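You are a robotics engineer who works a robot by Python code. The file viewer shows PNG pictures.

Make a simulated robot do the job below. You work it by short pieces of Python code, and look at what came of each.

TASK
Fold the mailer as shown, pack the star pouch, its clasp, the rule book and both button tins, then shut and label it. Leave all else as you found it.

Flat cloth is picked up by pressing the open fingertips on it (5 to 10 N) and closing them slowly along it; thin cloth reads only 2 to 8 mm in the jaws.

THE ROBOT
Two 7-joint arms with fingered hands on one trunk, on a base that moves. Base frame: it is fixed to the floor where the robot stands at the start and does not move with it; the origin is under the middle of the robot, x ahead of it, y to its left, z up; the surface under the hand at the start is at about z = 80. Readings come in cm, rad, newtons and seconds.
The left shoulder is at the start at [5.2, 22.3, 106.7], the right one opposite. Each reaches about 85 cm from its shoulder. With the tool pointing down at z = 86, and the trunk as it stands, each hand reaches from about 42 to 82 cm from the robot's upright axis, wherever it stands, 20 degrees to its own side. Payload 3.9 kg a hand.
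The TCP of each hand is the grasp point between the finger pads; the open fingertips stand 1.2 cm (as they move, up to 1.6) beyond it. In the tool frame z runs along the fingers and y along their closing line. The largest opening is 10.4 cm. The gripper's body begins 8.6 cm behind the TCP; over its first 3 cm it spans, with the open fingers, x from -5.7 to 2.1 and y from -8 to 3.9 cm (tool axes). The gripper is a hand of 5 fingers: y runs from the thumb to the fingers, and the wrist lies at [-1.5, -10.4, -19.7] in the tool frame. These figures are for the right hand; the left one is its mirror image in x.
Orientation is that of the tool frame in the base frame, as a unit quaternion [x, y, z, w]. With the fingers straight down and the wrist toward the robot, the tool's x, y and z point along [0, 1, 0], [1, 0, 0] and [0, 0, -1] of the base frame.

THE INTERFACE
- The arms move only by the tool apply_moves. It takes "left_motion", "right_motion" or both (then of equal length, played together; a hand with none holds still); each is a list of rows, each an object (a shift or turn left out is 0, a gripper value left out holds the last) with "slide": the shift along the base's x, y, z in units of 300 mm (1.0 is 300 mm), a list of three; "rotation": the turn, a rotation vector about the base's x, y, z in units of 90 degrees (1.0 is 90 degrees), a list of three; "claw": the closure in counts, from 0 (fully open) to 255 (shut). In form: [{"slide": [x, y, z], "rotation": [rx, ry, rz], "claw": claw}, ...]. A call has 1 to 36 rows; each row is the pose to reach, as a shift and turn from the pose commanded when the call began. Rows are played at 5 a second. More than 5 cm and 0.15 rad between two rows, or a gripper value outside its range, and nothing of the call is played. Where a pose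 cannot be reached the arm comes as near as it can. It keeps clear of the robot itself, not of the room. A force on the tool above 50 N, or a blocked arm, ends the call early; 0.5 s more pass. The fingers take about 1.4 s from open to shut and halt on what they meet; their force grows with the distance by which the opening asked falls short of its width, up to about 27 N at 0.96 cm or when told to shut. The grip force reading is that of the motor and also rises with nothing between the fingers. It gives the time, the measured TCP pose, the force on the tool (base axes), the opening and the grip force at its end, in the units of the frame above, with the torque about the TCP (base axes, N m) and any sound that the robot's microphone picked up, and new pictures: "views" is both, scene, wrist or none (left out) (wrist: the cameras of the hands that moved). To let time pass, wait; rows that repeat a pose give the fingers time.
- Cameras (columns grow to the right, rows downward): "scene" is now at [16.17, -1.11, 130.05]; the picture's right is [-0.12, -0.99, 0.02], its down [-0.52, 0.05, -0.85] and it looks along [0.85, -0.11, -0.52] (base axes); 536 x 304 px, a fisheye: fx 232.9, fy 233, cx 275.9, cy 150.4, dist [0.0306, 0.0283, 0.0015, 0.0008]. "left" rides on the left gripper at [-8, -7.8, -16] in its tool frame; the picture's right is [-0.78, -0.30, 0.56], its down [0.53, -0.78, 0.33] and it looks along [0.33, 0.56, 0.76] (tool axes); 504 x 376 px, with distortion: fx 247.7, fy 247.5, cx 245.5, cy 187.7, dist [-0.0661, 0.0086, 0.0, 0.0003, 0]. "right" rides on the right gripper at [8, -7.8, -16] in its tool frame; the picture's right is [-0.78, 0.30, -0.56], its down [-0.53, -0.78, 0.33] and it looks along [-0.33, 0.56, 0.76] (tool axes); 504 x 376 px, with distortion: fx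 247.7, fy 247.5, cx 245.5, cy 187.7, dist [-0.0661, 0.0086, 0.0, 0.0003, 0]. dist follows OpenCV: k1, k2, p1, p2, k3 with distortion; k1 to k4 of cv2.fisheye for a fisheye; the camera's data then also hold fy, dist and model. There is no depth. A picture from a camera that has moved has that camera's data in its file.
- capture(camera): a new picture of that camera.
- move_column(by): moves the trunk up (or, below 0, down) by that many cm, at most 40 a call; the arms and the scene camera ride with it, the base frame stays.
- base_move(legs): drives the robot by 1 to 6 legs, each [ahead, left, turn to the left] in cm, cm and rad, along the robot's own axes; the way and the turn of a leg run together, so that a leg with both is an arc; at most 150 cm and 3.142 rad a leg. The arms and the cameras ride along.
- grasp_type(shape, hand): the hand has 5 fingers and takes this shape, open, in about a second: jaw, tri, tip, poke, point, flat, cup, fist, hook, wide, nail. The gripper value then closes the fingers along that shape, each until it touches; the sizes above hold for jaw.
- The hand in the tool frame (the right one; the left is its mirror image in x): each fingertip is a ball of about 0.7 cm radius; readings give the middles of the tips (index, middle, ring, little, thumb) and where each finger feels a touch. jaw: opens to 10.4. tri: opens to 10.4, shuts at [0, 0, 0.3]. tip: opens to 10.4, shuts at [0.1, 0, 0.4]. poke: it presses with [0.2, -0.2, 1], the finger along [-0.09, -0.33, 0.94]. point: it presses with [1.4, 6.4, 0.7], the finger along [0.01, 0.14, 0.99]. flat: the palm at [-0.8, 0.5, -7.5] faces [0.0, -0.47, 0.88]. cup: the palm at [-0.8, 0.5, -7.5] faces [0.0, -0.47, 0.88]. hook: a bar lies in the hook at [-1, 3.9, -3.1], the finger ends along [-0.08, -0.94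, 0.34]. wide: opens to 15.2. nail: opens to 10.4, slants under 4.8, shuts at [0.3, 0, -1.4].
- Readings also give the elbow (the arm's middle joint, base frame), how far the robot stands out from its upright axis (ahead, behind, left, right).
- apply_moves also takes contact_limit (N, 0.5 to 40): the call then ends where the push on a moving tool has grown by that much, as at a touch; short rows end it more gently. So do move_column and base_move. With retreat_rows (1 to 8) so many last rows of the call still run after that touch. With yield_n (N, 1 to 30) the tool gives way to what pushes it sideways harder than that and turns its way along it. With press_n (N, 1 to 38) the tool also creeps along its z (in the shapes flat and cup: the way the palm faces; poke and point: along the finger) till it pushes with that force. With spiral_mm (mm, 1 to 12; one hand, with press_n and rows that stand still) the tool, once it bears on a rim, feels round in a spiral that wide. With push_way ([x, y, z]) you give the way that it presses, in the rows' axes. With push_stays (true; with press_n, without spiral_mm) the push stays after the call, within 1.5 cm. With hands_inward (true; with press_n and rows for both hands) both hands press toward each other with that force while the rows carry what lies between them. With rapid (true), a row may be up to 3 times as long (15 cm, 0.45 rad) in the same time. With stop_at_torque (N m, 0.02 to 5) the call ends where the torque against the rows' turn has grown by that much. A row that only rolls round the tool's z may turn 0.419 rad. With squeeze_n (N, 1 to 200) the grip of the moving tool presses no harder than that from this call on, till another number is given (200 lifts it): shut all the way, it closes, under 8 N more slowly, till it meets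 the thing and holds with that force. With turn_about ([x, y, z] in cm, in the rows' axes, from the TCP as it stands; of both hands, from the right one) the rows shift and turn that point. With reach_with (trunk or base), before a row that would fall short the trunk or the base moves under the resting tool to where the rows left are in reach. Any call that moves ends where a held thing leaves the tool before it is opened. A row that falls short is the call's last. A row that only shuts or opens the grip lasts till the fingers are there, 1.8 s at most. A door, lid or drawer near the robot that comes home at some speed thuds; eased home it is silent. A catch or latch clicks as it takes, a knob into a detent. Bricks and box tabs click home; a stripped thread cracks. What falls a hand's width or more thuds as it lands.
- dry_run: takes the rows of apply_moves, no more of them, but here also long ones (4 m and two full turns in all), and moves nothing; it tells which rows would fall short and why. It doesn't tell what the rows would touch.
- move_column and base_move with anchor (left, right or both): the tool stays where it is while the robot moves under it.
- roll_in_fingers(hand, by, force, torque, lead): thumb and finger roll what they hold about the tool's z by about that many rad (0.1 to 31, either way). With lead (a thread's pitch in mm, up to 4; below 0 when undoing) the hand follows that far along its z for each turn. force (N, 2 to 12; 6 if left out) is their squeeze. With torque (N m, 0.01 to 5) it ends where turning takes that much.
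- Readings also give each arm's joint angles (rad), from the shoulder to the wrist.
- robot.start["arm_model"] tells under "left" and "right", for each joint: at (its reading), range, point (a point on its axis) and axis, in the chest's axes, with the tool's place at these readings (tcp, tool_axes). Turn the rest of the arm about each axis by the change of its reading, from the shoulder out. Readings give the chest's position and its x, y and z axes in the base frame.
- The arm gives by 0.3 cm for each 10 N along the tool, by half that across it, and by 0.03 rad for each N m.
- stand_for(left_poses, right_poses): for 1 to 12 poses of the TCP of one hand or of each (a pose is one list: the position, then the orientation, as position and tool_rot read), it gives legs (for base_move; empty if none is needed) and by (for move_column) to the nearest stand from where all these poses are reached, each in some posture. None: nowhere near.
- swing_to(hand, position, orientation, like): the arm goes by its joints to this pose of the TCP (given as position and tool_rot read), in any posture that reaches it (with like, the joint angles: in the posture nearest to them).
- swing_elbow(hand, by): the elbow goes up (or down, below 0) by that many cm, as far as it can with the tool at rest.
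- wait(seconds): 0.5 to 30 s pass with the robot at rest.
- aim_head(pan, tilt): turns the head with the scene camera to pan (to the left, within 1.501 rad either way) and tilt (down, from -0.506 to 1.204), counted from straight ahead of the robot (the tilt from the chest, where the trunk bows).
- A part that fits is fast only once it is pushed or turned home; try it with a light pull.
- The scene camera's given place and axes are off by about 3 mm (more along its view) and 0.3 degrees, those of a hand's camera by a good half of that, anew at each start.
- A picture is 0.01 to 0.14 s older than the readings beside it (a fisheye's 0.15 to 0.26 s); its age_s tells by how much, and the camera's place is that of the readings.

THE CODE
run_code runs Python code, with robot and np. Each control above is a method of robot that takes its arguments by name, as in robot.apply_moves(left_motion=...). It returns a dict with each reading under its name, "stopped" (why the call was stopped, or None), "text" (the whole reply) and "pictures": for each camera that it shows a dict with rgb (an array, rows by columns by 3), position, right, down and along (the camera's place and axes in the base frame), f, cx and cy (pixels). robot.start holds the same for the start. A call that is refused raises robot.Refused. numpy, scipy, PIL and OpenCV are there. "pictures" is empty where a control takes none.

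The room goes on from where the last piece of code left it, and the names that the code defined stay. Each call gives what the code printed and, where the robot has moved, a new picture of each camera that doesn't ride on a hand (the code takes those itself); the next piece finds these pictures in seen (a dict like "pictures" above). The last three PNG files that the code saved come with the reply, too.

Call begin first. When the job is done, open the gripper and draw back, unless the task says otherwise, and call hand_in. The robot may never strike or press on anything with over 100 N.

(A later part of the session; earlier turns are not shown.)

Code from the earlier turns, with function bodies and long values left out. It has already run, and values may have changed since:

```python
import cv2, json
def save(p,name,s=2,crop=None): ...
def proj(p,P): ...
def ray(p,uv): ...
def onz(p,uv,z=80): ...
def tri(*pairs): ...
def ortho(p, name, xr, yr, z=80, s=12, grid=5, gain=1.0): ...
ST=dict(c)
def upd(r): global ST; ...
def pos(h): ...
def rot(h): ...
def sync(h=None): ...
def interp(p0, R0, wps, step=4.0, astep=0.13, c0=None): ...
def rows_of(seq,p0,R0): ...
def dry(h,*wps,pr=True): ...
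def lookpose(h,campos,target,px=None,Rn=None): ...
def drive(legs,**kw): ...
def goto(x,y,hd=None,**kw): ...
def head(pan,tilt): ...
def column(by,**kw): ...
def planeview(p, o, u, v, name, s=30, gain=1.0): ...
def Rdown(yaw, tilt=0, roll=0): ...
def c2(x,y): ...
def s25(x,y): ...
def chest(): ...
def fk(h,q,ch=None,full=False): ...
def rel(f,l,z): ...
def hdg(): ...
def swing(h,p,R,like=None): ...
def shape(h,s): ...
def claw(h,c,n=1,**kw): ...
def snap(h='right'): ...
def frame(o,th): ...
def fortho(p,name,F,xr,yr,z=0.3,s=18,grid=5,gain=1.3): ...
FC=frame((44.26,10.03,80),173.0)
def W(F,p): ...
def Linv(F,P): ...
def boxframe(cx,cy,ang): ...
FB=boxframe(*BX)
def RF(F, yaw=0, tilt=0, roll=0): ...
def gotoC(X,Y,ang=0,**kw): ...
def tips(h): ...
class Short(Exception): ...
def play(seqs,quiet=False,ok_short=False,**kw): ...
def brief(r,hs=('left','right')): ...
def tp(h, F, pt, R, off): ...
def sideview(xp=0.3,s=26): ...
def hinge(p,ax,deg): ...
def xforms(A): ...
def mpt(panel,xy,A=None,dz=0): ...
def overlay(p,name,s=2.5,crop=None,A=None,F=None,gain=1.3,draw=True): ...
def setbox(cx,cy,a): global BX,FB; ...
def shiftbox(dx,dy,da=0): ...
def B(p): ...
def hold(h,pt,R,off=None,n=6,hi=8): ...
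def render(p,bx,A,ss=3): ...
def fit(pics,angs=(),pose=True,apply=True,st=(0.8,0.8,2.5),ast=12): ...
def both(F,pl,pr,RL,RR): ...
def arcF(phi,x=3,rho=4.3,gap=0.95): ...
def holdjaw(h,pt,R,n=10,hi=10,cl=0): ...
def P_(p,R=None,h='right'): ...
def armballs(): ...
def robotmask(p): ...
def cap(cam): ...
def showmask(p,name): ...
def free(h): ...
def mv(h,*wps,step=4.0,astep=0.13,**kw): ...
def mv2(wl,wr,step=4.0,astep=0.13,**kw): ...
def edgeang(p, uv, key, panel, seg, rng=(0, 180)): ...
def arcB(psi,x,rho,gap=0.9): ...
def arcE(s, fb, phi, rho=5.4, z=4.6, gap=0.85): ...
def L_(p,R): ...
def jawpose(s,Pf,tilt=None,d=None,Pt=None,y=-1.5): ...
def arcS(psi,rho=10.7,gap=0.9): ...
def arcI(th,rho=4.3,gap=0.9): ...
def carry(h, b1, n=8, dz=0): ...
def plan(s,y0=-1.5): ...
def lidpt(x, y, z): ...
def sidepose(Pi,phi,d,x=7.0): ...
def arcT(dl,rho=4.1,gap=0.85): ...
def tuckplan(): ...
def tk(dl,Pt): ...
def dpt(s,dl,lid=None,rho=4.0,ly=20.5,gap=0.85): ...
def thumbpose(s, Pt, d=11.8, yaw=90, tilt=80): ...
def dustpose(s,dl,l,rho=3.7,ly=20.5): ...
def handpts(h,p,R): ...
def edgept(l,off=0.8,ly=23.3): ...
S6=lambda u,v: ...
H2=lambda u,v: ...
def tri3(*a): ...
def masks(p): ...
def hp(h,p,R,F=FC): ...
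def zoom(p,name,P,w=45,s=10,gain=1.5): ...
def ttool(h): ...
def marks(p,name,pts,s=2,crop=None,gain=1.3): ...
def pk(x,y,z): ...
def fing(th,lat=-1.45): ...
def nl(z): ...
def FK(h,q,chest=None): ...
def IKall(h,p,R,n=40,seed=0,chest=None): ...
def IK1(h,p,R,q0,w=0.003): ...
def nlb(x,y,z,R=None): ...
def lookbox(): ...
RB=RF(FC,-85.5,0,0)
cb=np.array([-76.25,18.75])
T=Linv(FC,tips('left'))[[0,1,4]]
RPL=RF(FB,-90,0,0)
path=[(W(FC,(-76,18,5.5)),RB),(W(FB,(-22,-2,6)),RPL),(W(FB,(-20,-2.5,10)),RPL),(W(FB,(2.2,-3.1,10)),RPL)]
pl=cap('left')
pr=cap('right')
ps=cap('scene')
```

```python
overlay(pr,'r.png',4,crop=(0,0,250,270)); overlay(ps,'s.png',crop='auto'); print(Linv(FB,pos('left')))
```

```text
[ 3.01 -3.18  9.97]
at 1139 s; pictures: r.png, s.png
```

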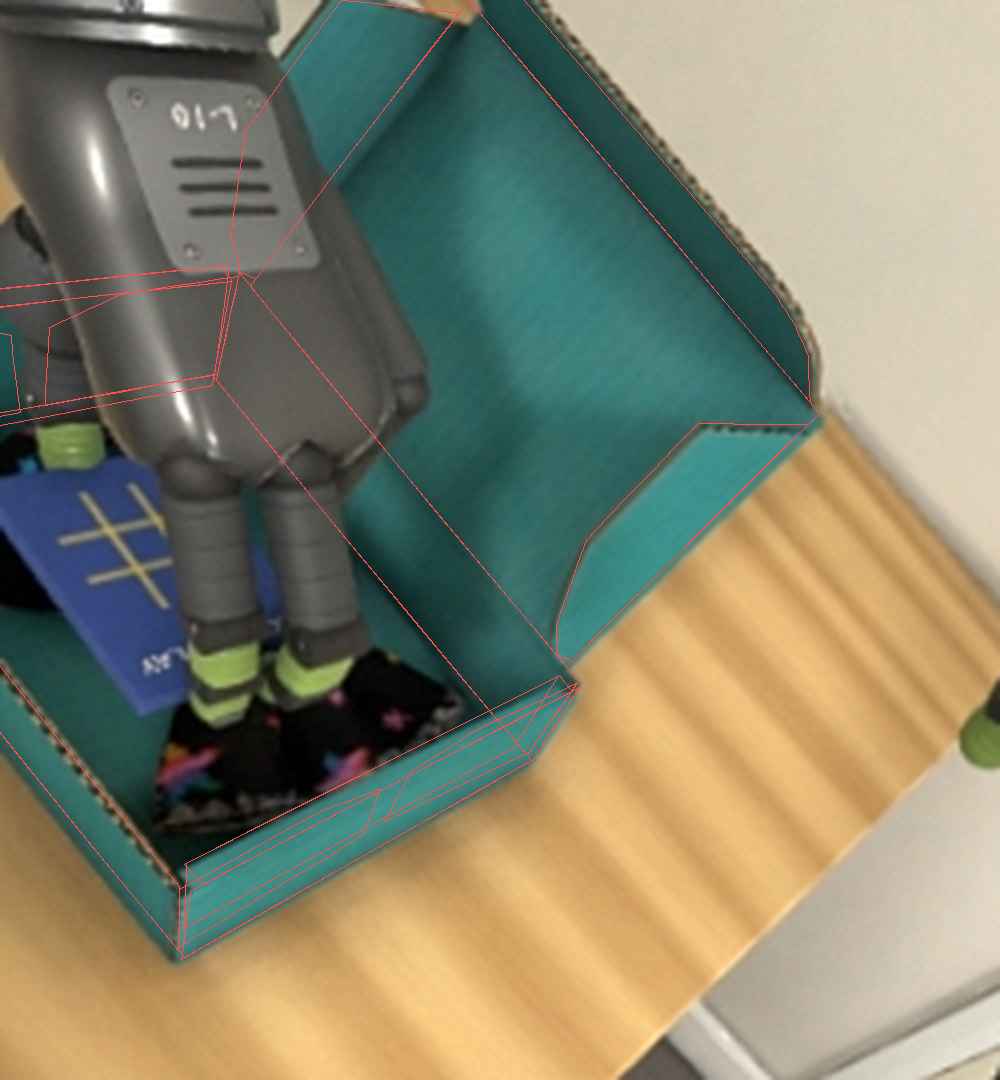

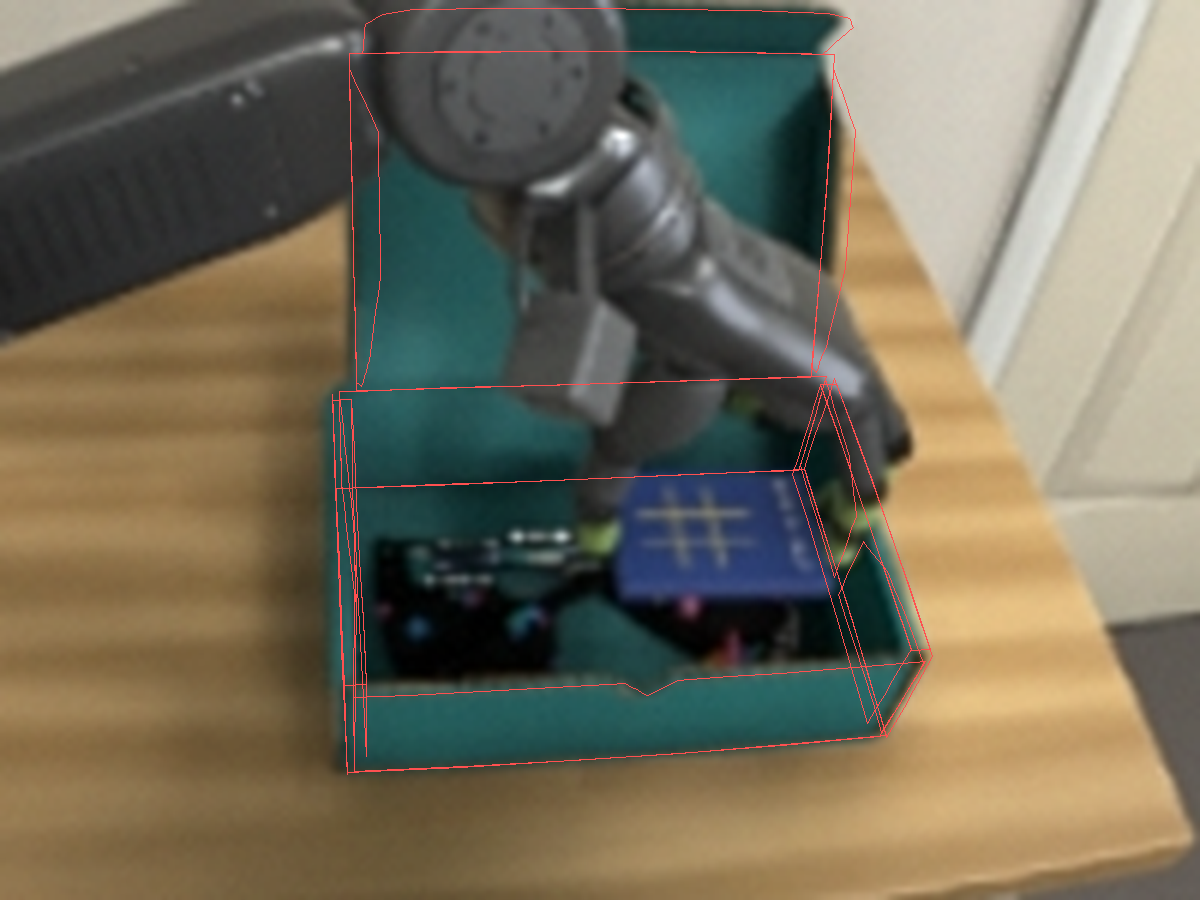

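```python
RPL=RF(FB,-90,0,0)
r=mv('left',(W(FB,(2.1,-3.1,9.5)),RPL),(W(FB,(2.1,-3.1,4.6)),RPL),step=0.8,contact_limit=3)
r=mv('left',(W(FB,(2.1,-3.1,1.7)),RPL),step=0.3,contact_limit=2)
print(Linv(FB,pos('left')))
pl=cap('left'); overlay(pl,'l.png',2,gain=1.6,draw=False); pr=cap('right'); overlay(pr,'r.png',4,crop=(0,0,250,270),draw=False)
```

```text
t=1142.3
 l C=[-22.7   11.72   4.63] F=[ 0.77  0.3  -1.1 ] T=[-0.02 -0.02  0.02] gap=7.69 gf=8.4
  # left_touch: [[-0.77, 4.15, 0.32], [0.88, 4.18, 0.42], -, -, [0.03, -3.91, 0.35]]
t=1144.7
 l C=[-22.84  11.83   2.  ] F=[-1.3  -0.06  0.9 ] T=[0.05 0.03 0.  ] gap=7.82 gf=7.8
  # left_touch: [[-0.93, 4.11, 0.43], [0.94, 4.07, 0.34], -, -, [0.0, -3.83, 0.26]]
[ 2.05 -3.09  2.  ]
at 1145 s; pictures: scene, l.png, r.png
```

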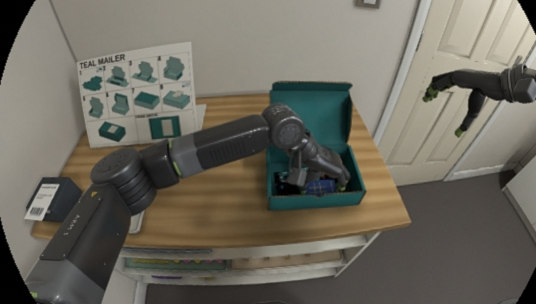

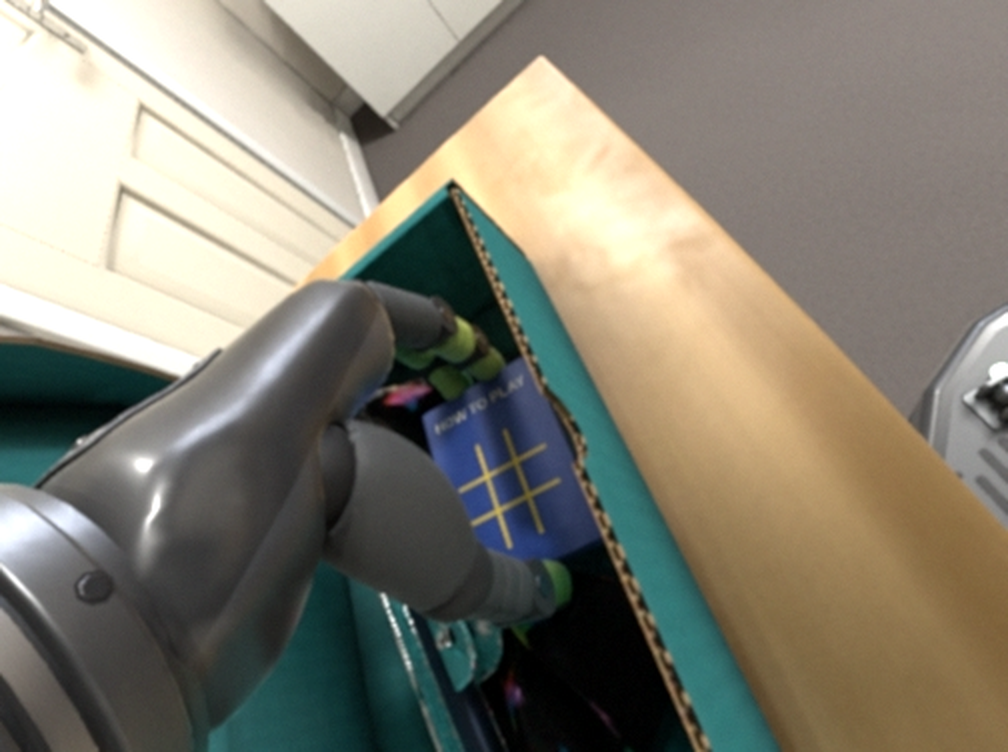

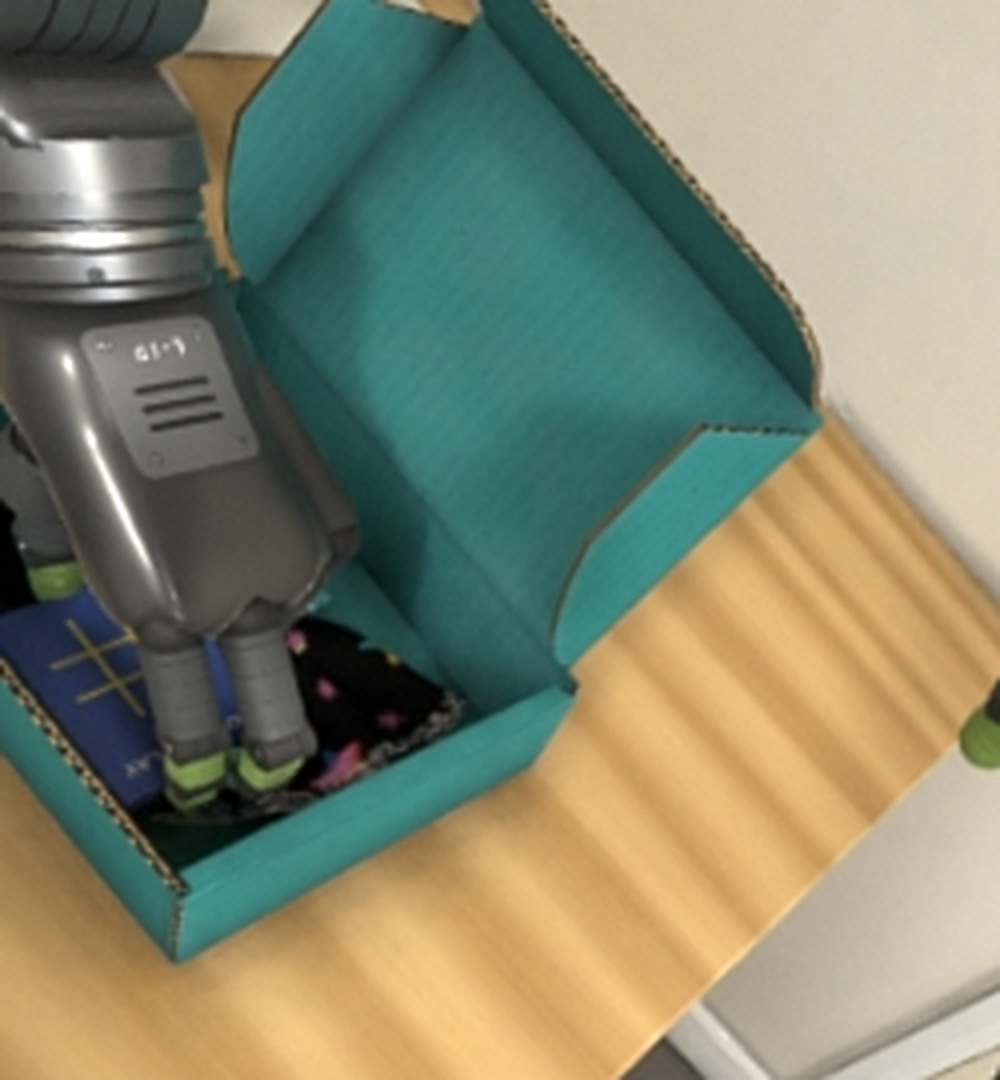

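```python
r=mv('left',(None,None,35,5),squeeze_n=200,quiet=True)
r=mv('left',(W(FB,(2.1,-3.1,5)),RPL),(W(FB,(2.1,-3.1,12)),RPL),step=1.2)
def lookbox():
    p,R=lookpose('left',W(FB,(1,-9,31)),W(FB,(0,0,0)),Rn=RF(FB,-60,20,0))
    print(handpts('left',p,R).max(0))
    r=mv('left',(p,R),quiet=True,step=3); pl=cap('left')
    fortho(pl,'o.png',FB,(-14,14),(-10,10),1.5,36,2,gain=2.2); return pl
pl=lookbox()
```

```text
t=1149.0
 l C=[-22.79  11.79  11.79] F=[-0.82  0.1  -0.5 ] T=[-0.03  0.02 -0.03] gap=9.14 gf=0.1
[ 1.26  9.52 37.91]
at 1151 s; pictures: scene, o.png
```

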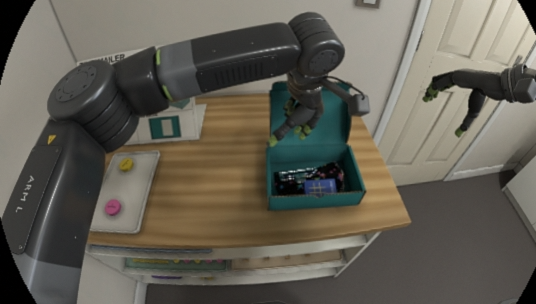

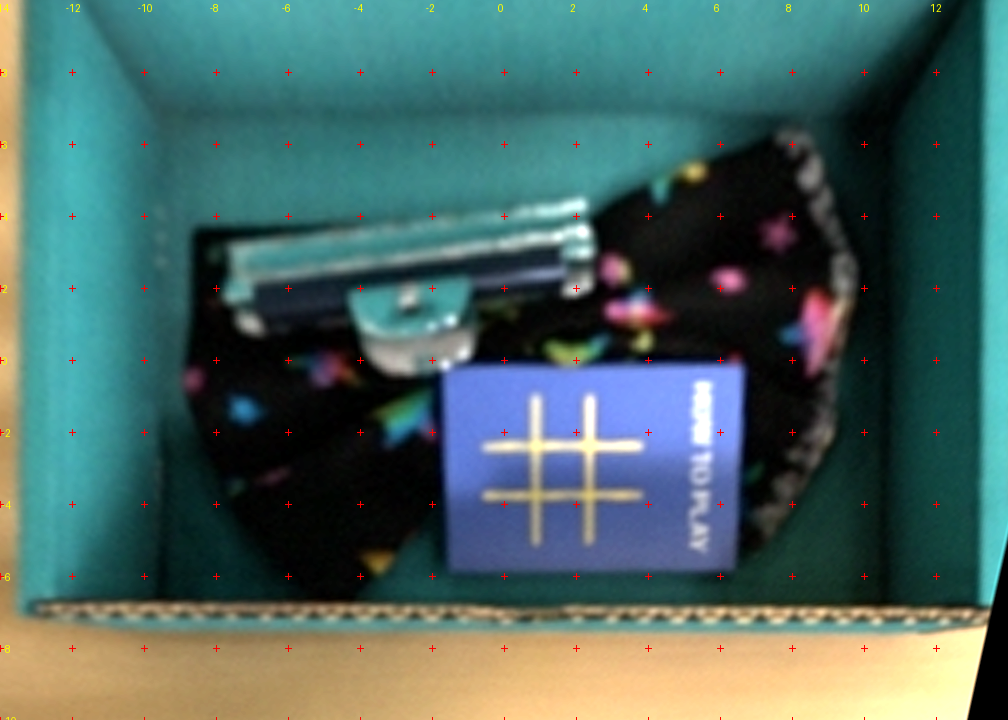

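```python
RT=RF(FC,-45,0,0); ct=np.array([-77.5,9.8])
r=mv('left',(W(FB,(-14,-6,20)),RF(FB,-50,5,0)),(W(FC,(-60,10,14)),RT,95),(W(FC,(*ct,10)),RT),step=3,quiet=True)
r=mv('left',(W(FC,(*ct,4.5)),RT),step=1,contact_limit=3)
print(Linv(FC,tips('left'))[[0,1,4]],Linv(FC,ST['left_elbow']))
pl=cap('left'); fortho(pl,'o.png',FC,(-88,-66),(0,32),1.8,32,1)
def blob(p,col,z,xr,yr,F=FC):
    im=fortho(p,None,F,xr,yr,z,20,0,1.0).astype(float); r_,g_,b_=im[...,0],im[...,1],im[...,2]
    m=((r_>1.5*g_)&(b_>1.1*g_)&(r_>80)) if col=='pink' else ((r_>2.2*b_)&(g_>1.9*b_)&(r_>90)&(g_>0.75*r_))
    n,lab,st,ce=cv2.connectedComponentsWithStats(m.astype(np.uint8)); k=1+np.argmax(st[1:,4])
    (u,v),rad=cv2.minEnclosingCircle(np.argwhere(lab==k)[:,::-1].astype(np.float32))
    return np.array([xr[0]+(u+.5)/20,yr[1]-(v+.5)/20]),rad/20
print(blob(pl,'pink',1.7,(-88,-66),(0,32)))
```

```text
t=1158.5
 l C=[-77.49   9.93   4.39] F=[ 0.21 -0.88 -0.2 ] T=[0.03 0.01 0.01] gap=6.62 gf=0.2
[[-74.04  12.04   3.93]
 [-75.28  13.45   3.94]
 [-80.34   7.11   4.14]] [-94.12 -25.07  28.32]
(array([-77.66,   9.62]), 2.5182132720947266)
at 1158 s; pictures: scene, o.png
```

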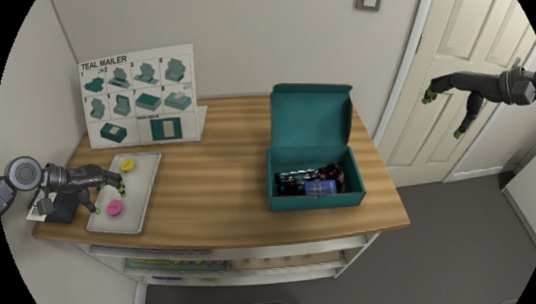

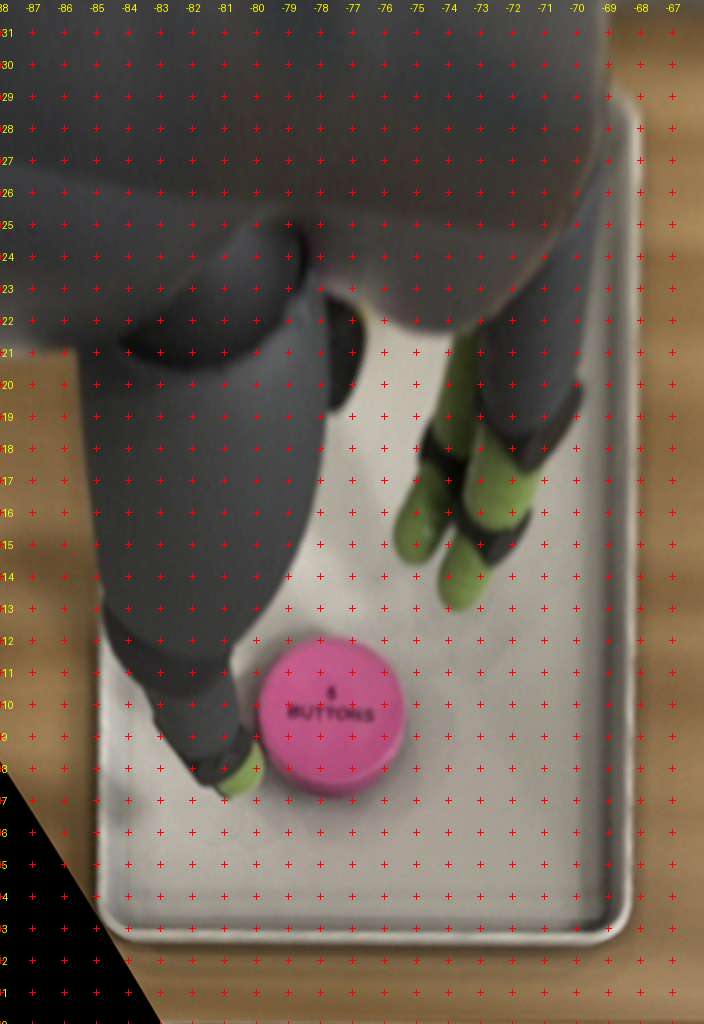

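```python
def grabtin(ct,RT):
    r=mv('left',(W(FC,(*ct,1.55)),RT),step=0.4,contact_limit=3)
    T=Linv(FC,tips('left'))[[0,1,4]]; print(T)
    if T[:,2].max()>1.6: print('too high'); return False
    sync('left')
    r=mv('left',*[(None,None,c_,1) for c_ in (103,111,119,127,135,143,151,159)],(None,None,185,5),squeeze_n=8)
    sync('left'); p0=pos('left')
    try: r=mv('left',(p0+[0,0,2.0],None),(None,None,None,6),step=0.5)
    except Short: return False
    return r['left_finger_gap']>4.0
ok=grabtin(np.array([-77.6,9.8]),RT); print(ok)
pl=cap('left'); marks(pl,'l.png',[],s=4,crop=(150,110,400,376))
```

```text
t=1160.3
 l C=[-77.5    9.7    1.53] F=[0.53 0.57 2.4 ] T=[ 0.06 -0.04  0.  ] gap=6.62 gf=0.0
  # left_touch: [[-1.27, 4.27, 1.2], [1.2, 3.9, 1.22], -, -, -]
[[-74.05  11.81   1.08]
 [-75.29  13.21   1.09]
 [-80.35   6.88   1.27]]
t=1164.0
 l C=[-77.52   9.68   1.52] F=[-0.27  0.57  2.7 ] T=[-0.01 -0.01  0.04] gap=4.08 gf=8.0
  # left_mean force: [-0.35, -0.17, 2.16]
  # left_touch: [[-0.8, 2.24, 0.4], [0.91, 2.38, 0.51], -, -, [-0.1, -2.15, 0.42]]
  # right_mean force: [0.21, 0.16, -0.06]
t=1166.0
 l C=[-77.6    9.69   3.43] F=[-0.35 -0.45  0.3 ] T=[-0.03  0.01  0.01] gap=4.06 gf=8.1
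  # left_mean force: [-0.09, 0.07, -0.11]
  # left_touch: [[-0.66, 2.16, 0.42], [0.68, 2.31, 0.38], -, -, [-0.12, -2.12, 0.31]]
  # right_mean force: [0.03, -0.16, 0.13]
True
at 1166 s; pictures: scene, l.png
```

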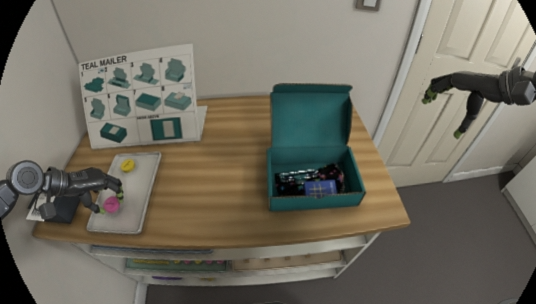

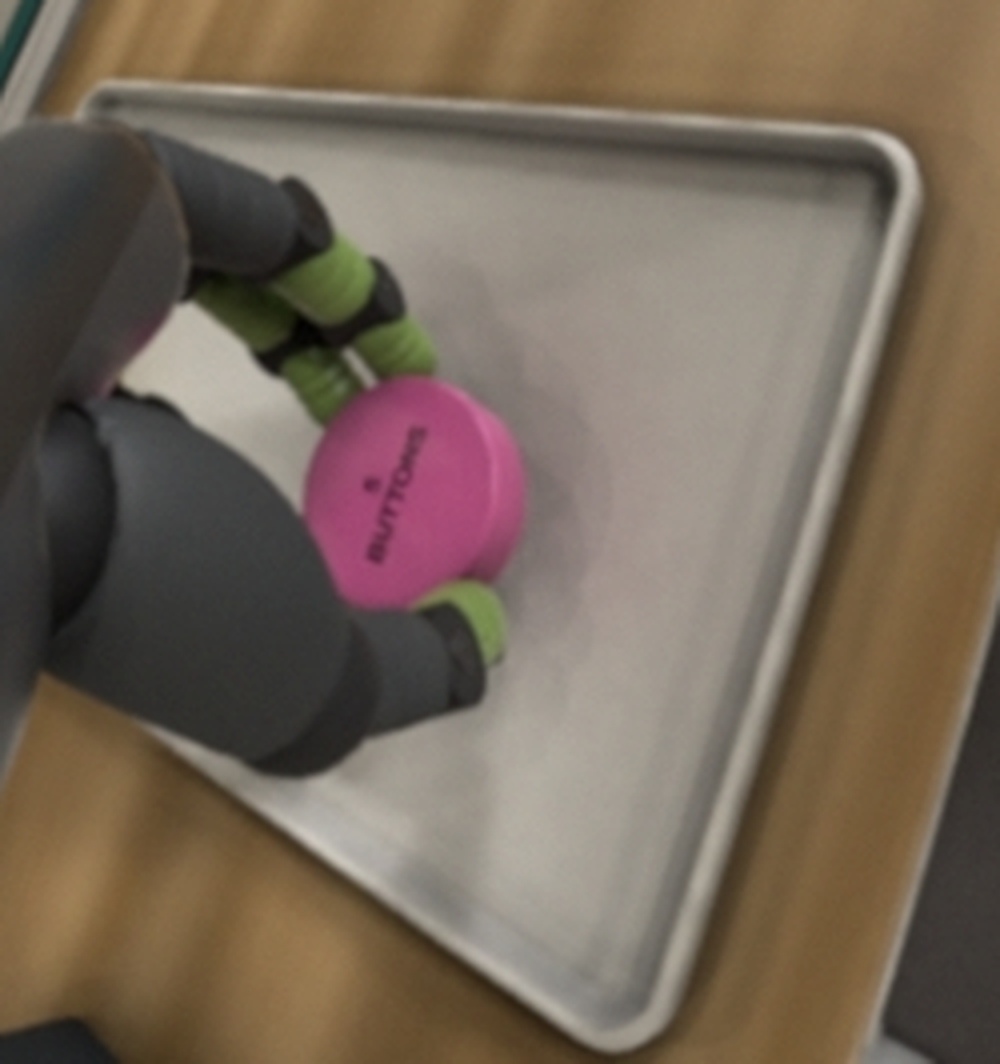

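```python
RPL=RF(FB,-55,-5,0); tb=np.array([-5.0,-2.9])
path=[(W(FC,(-77,10,5.5)),RT),(W(FB,(-24,-3,6)),RPL),(W(FB,(-20,-3,10)),RPL),(W(FB,(*tb,10)),RPL)]
r=mv('left',*path,step=1.8)
pl=cap('left'); pr=cap('right'); ps=cap('scene'); fit([pl,pr,ps],['lid'],pose=True,st=(0.3,0.3,1),ast=3)
overlay(pl,'l0.png',2,gain=1.6)
r=mv('left',(W(FB,(*tb,9.5)),RPL),(W(FB,(*tb,5)),RPL),step=0.8,contact_limit=3)
r=mv('left',(W(FB,(*tb,1.9)),RPL),step=0.3,contact_limit=2)
print(Linv(FB,pos('left')))
pl=cap('left'); overlay(pl,'l.png',2,gain=2.0,draw=False)
```

```text
t=1173.4
 l C=[-30.08  12.39   9.98] F=[-0.19 -0.12 -1.1 ] T=[-0.05 -0.04  0.01] gap=3.93 gf=8.1
  # left_touch: [[-0.67, 2.22, 0.37], [0.72, 2.3, 0.33], -, -, [-0.02, -2.07, 0.39]]
fit [-24.72  15.04  -2.12] {'lid': np.float64(-22.6)} cost 3839 -> 3747
t=1175.8
 l C=[-29.96  12.31   5.05] F=[ 0.51 -0.04  0.1 ] T=[-0.01 -0.01 -0.02] gap=3.93 gf=8.0
  # left_touch: [[-0.66, 2.22, 0.35], [0.71, 2.31, 0.42], -, -, [0.06, -2.1, 0.42]]
t=1178.9 STOP stopped in row 11 (left hand): the force on the tool changed by as muc
 l C=[-30.1   12.34   2.04] F=[0.05 0.41 0.5 ] T=[ 0.01 -0.01  0.  ] gap=3.92 gf=8.0
  # left_touch: [[-0.84, 2.2, 0.35], [0.79, 2.28, 0.42], -, -, [0.0, -2.07, 0.37]]
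[-5.27 -2.89  2.04]
at 1179 s; pictures: scene, l0.png, l.png
```

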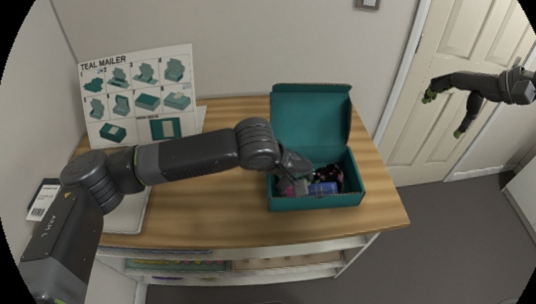

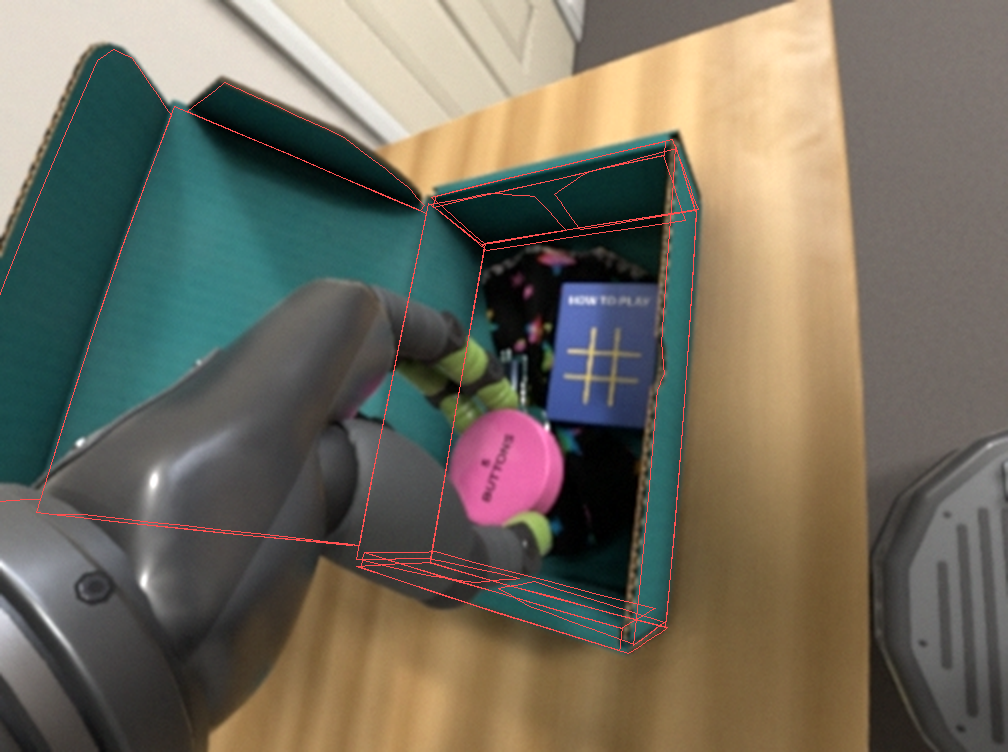

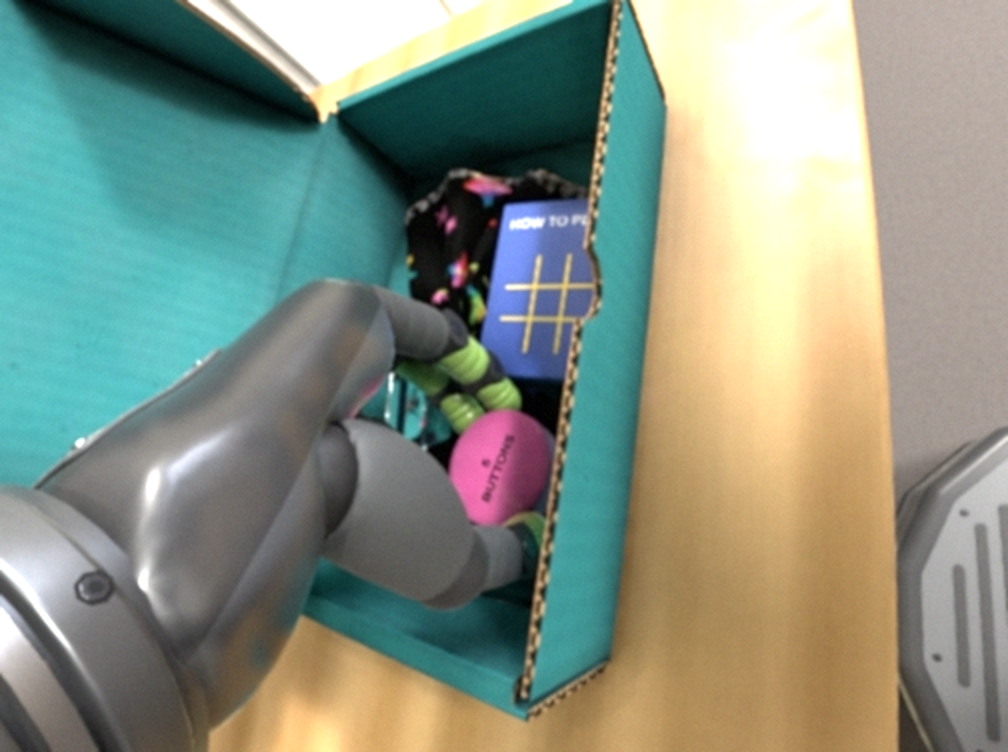

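```python
r=mv('left',(None,None,122,5),squeeze_n=200,quiet=True)
r=mv('left',(W(FB,(-5.1,-2.8,5)),RPL),(W(FB,(-5.1,-2.8,11)),RPL),step=1.2)
pl=cap('left'); overlay(pl,'l.png',2,gain=1.8,draw=False)
RT=RF(FC,-60,0,0); ct=np.array([-78.2,24.7])
r=mv('left',(W(FB,(-20,-3,12)),RPL,95),(W(FC,(-70,20,11)),RT),(W(FC,(*ct,9)),RT),step=3,quiet=True)
r=mv('left',(W(FC,(*ct,4.5)),RT),step=1,contact_limit=3)
print(Linv(FC,tips('left'))[[0,1,4]],Linv(FC,ST['left_elbow']))
pl=cap('left'); fortho(pl,'o.png',FC,(-88,-66),(12,38),1.8,32,1)
print(blob(pl,'y',1.7,(-84,-70),(19,30)))
```

```text
t=1183.5
 l C=[-29.85  12.56  10.93] F=[ 0.07 -0.6  -1.1 ] T=[ 0.02  0.01 -0.03] gap=5.49 gf=0.0
t=1190.5
 l C=[-78.2   24.83   4.4 ] F=[-0.05 -0.41  1.3 ] T=[ 0.01  0.02 -0.02] gap=6.4 gf=0.0
[[-74.3   26.03   3.95]
 [-75.22  27.47   4.  ]
 [-81.6   22.85   4.09]] [-88.09  -9.79  23.25]
(array([-78.26,  24.39]), 2.4381589889526367)
at 1191 s; pictures: scene, l.png, o.png
```

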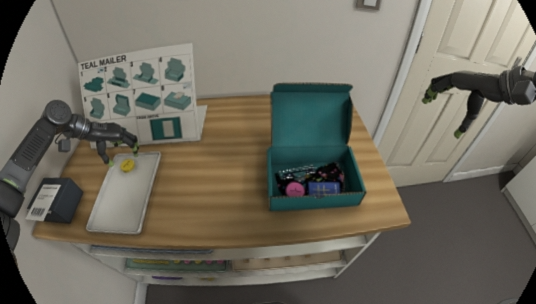

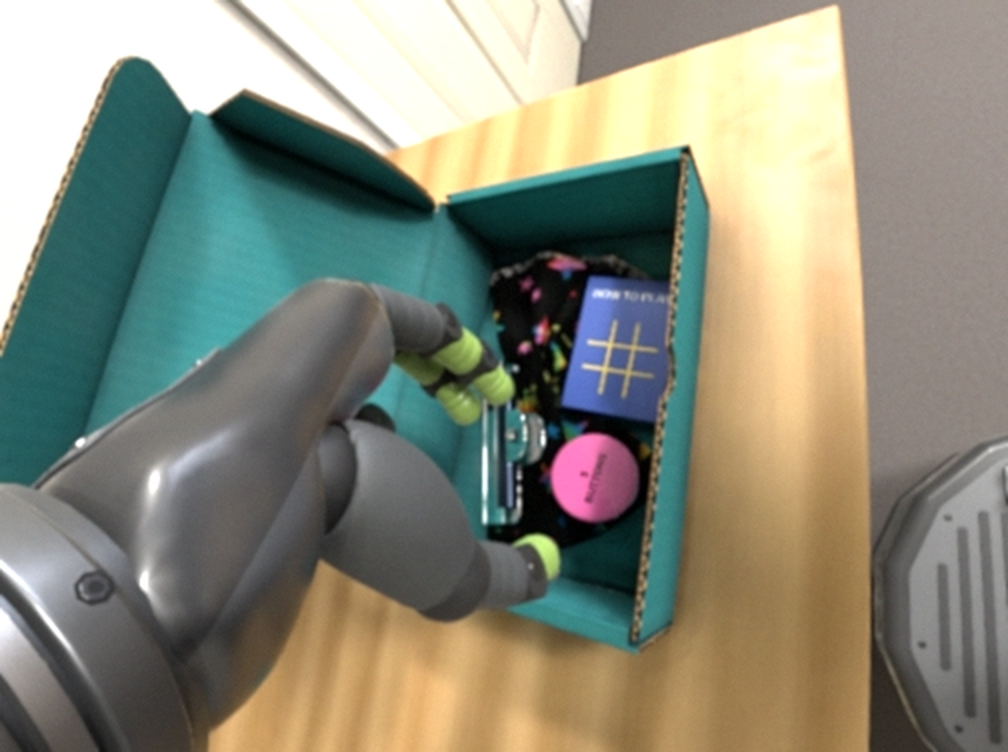

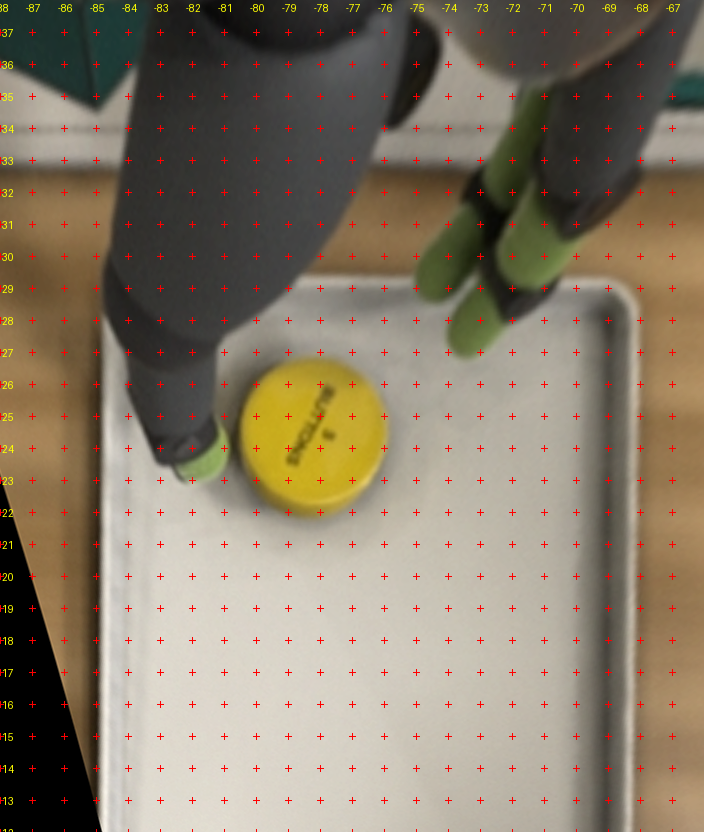

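```python
ok=grabtin(np.array([-78.2,24.6]),RT); print(ok)
if ok:
    RPL=RF(FB,-65,8,6); tb=np.array([5.3,2.6])
    path=[(W(FC,(-77,23,5.5)),RT),(W(FB,(-24,-2,6)),RPL),(W(FB,(-20,-3,10)),RPL),(W(FB,(3,-2,10)),RPL),(W(FB,(tb[0],tb[1]-1.5,9)),RPL)]
    dry('left',*path,(W(FB,(*tb,2)),RPL))
    r=mv('left',*path,step=1.8)
    pl=cap('left'); pr=cap('right'); ps=cap('scene'); fit([pl,pr,ps],['lid'],pose=True,st=(0.3,0.3,1),ast=3)
    overlay(pl,'l0.png',2,gain=1.6); overlay(pr,'r.png',4,crop=(0,0,250,270),draw=False)
```

```text
t=1192.5
 l C=[-78.05  24.53   1.56] F=[ 0.12 -0.19 -0.2 ] T=[-0.06 -0.03 -0.01] gap=6.4 gf=0.0
  # left_touch: [-, [1.34, 3.87, 1.19], -, -, -]
[[-74.17  25.71   1.21]
 [-75.06  27.15   1.17]
 [-81.47  22.57   1.24]]
t=1195.5
 l C=[-78.03  24.51   1.58] F=[1.49 0.18 1.  ] T=[ 0.01 -0.01 -0.05] gap=4.08 gf=7.9
  # left_mean force: [-0.24, 0.03, 1.26]
  # left_touch: [[-0.52, 2.25, 0.42], [0.92, 2.51, 0.51], -, -, [0.0, -2.06, 0.27]]
  # right_mean force: [-0.11, -0.19, -0.03]
t=1197.6
 l C=[-78.06  24.62   3.57] F=[ 0.42 -0.15  0.2 ] T=[ 0.02 -0.01  0.03] gap=3.99 gf=8.2
  # left_mean force: [0.01, 0.01, -0.08]
  # left_touch: [[-0.64, 2.3, 0.42], [0.87, 2.47, 0.35], -, -, [0.12, -2.08, 0.28]]
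  # right_mean force: [-0.15, 0.07, 0.07]
False
at 1198 s; pictures: scene
```

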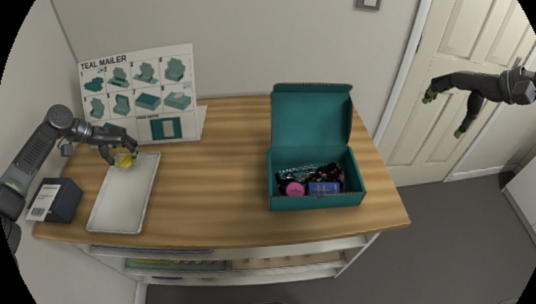

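```python
RPL=RF(FB,-65,8,6); tb=np.array([5.3,2.6])
path=[(W(FC,(-77,23,5.5)),RT),(W(FB,(-24,-2,6)),RPL),(W(FB,(-20,-3,10)),RPL),(W(FB,(3,-2,10)),RPL),(W(FB,(tb[0],tb[1]-1.5,9)),RPL)]
dry('left',*path,(W(FB,(*tb,2)),RPL))
r=mv('left',*path,step=1.8)
pl=cap('left'); pr=cap('right'); ps=cap('scene'); fit([pl,pr,ps],['lid'],pose=True,st=(0.3,0.3,1),ast=3)
overlay(pl,'l0.png',2,gain=1.6); overlay(pr,'r.png',4,crop=(0,0,250,270),draw=False)
```

```text
left 10 rows: every row is in reach
left fingertips at the last pose, as now bent (base frame): [[58.4, -9.6, 81.9], [58.7, -11.3, 82.1], [63.1, -11.1, 88.6], [63.6, -12.1, 89.3], [63.7, -9.0, 81.4]]
t=1206.5
 l C=[-19.45  15.96   8.97] F=[-0.58 -0.17  1.  ] T=[-0.03  0.01 -0.03] gap=3.92 gf=8.0
  # left_touch: [[-0.57, 2.28, 0.42], [0.76, 2.43, 0.37], -, -, [0.13, -2.02, 0.37]]
fit [-24.64  15.    -2.18] {'lid': np.float64(-22.5)} cost 3014 -> 2832
at 1207 s; pictures: scene, l0.png, r.png
```

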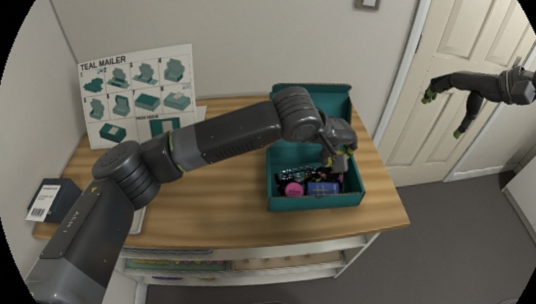

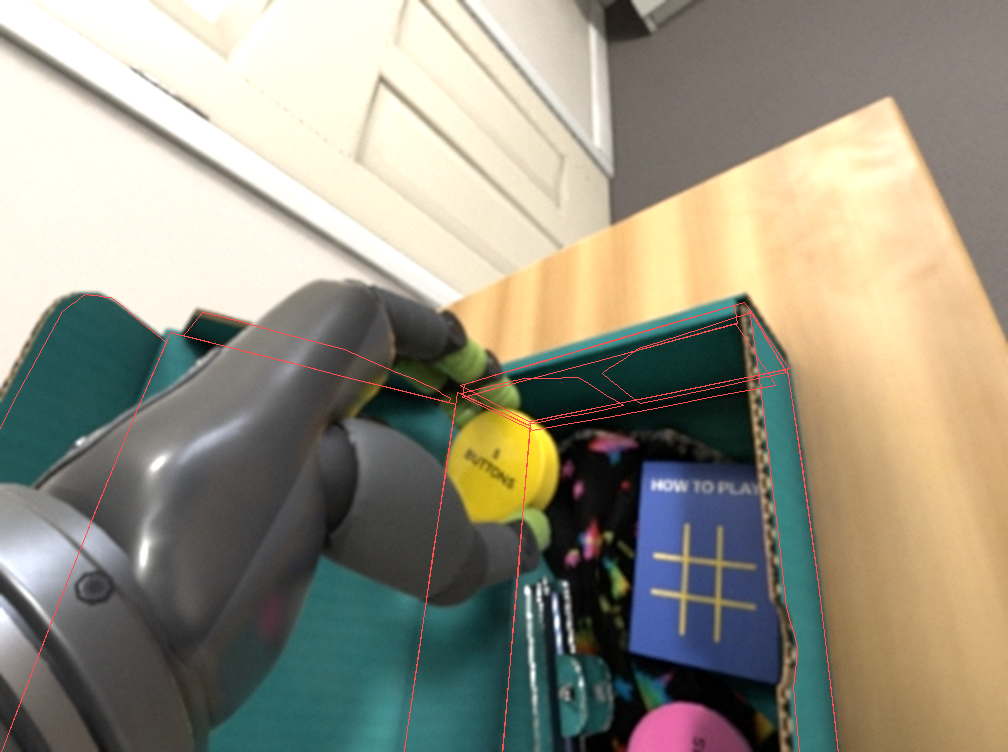

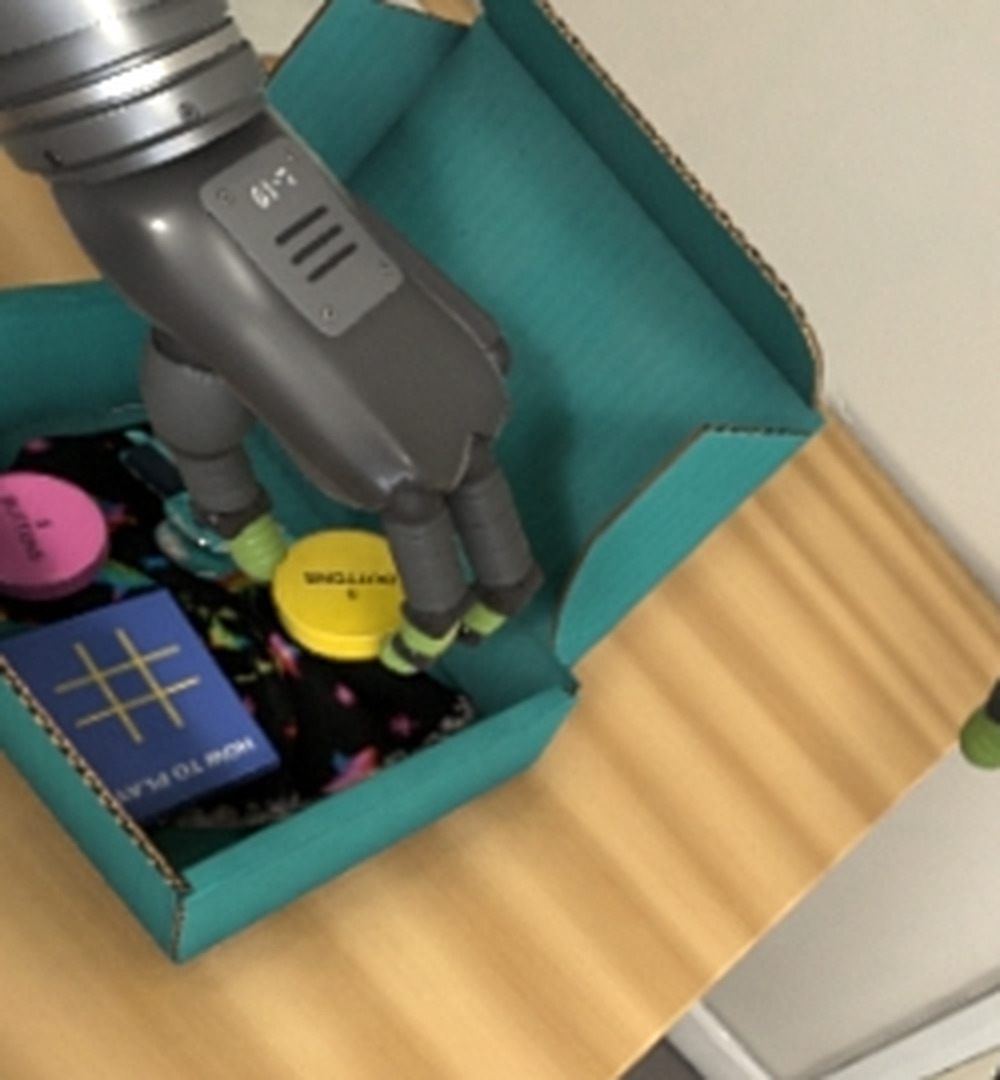

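```python
tb=np.array([5.1,2.3])
r=mv('left',(W(FB,(tb[0],tb[1]-0.8,6)),RPL),(W(FB,(*tb,4.5)),RPL),step=0.6,contact_limit=2.5)
if r['stopped'] is None:
    r=mv('left',(W(FB,(*tb,2.0)),RPL),step=0.3,contact_limit=2)
print(Linv(FB,pos('left')))
pr=cap('right'); overlay(pr,'r.png',4,crop=(0,0,250,270),draw=False)
if Linv(FB,pos('left'))[2]<3.6:
    r=mv('left',(None,None,124,5),squeeze_n=200,quiet=True)
    r=mv('left',(W(FB,(4.9,1.8,5.5)),RPL),(W(FB,(4.0,-1,11)),RPL),step=1.2)
    pl=lookbox()
```

```text
t=1209.2
 l C=[-19.43  17.13   4.53] F=[-0.32  0.16  0.1 ] T=[ 0.05  0.01 -0.01] gap=3.93 gf=7.9
  # left_touch: [[-0.62, 2.29, 0.42], [0.88, 2.47, 0.4], -, -, [0.01, -1.97, 0.36]]
t=1211.8 STOP stopped in row 9 (left hand): the force on the tool changed by as much
 l C=[-19.69  17.04   2.2 ] F=[-0.14 -0.52  0.2 ] T=[-0.01 -0.01  0.03] gap=3.87 gf=8.2
  # left_touch: [[-0.61, 2.33, 0.35], [0.79, 2.37, 0.46], -, -, [-0.02, -2.0, 0.35]]
[4.87 2.23 2.2 ]
t=1216.0
 l C=[-20.55  13.9   11.02] F=[ 0.31 -0.87  1.  ] T=[-0.01  0.01  0.03] gap=5.37 gf=0.1
[ 1.26  9.52 37.91]
at 1218 s; pictures: scene, r.png, o.png
```

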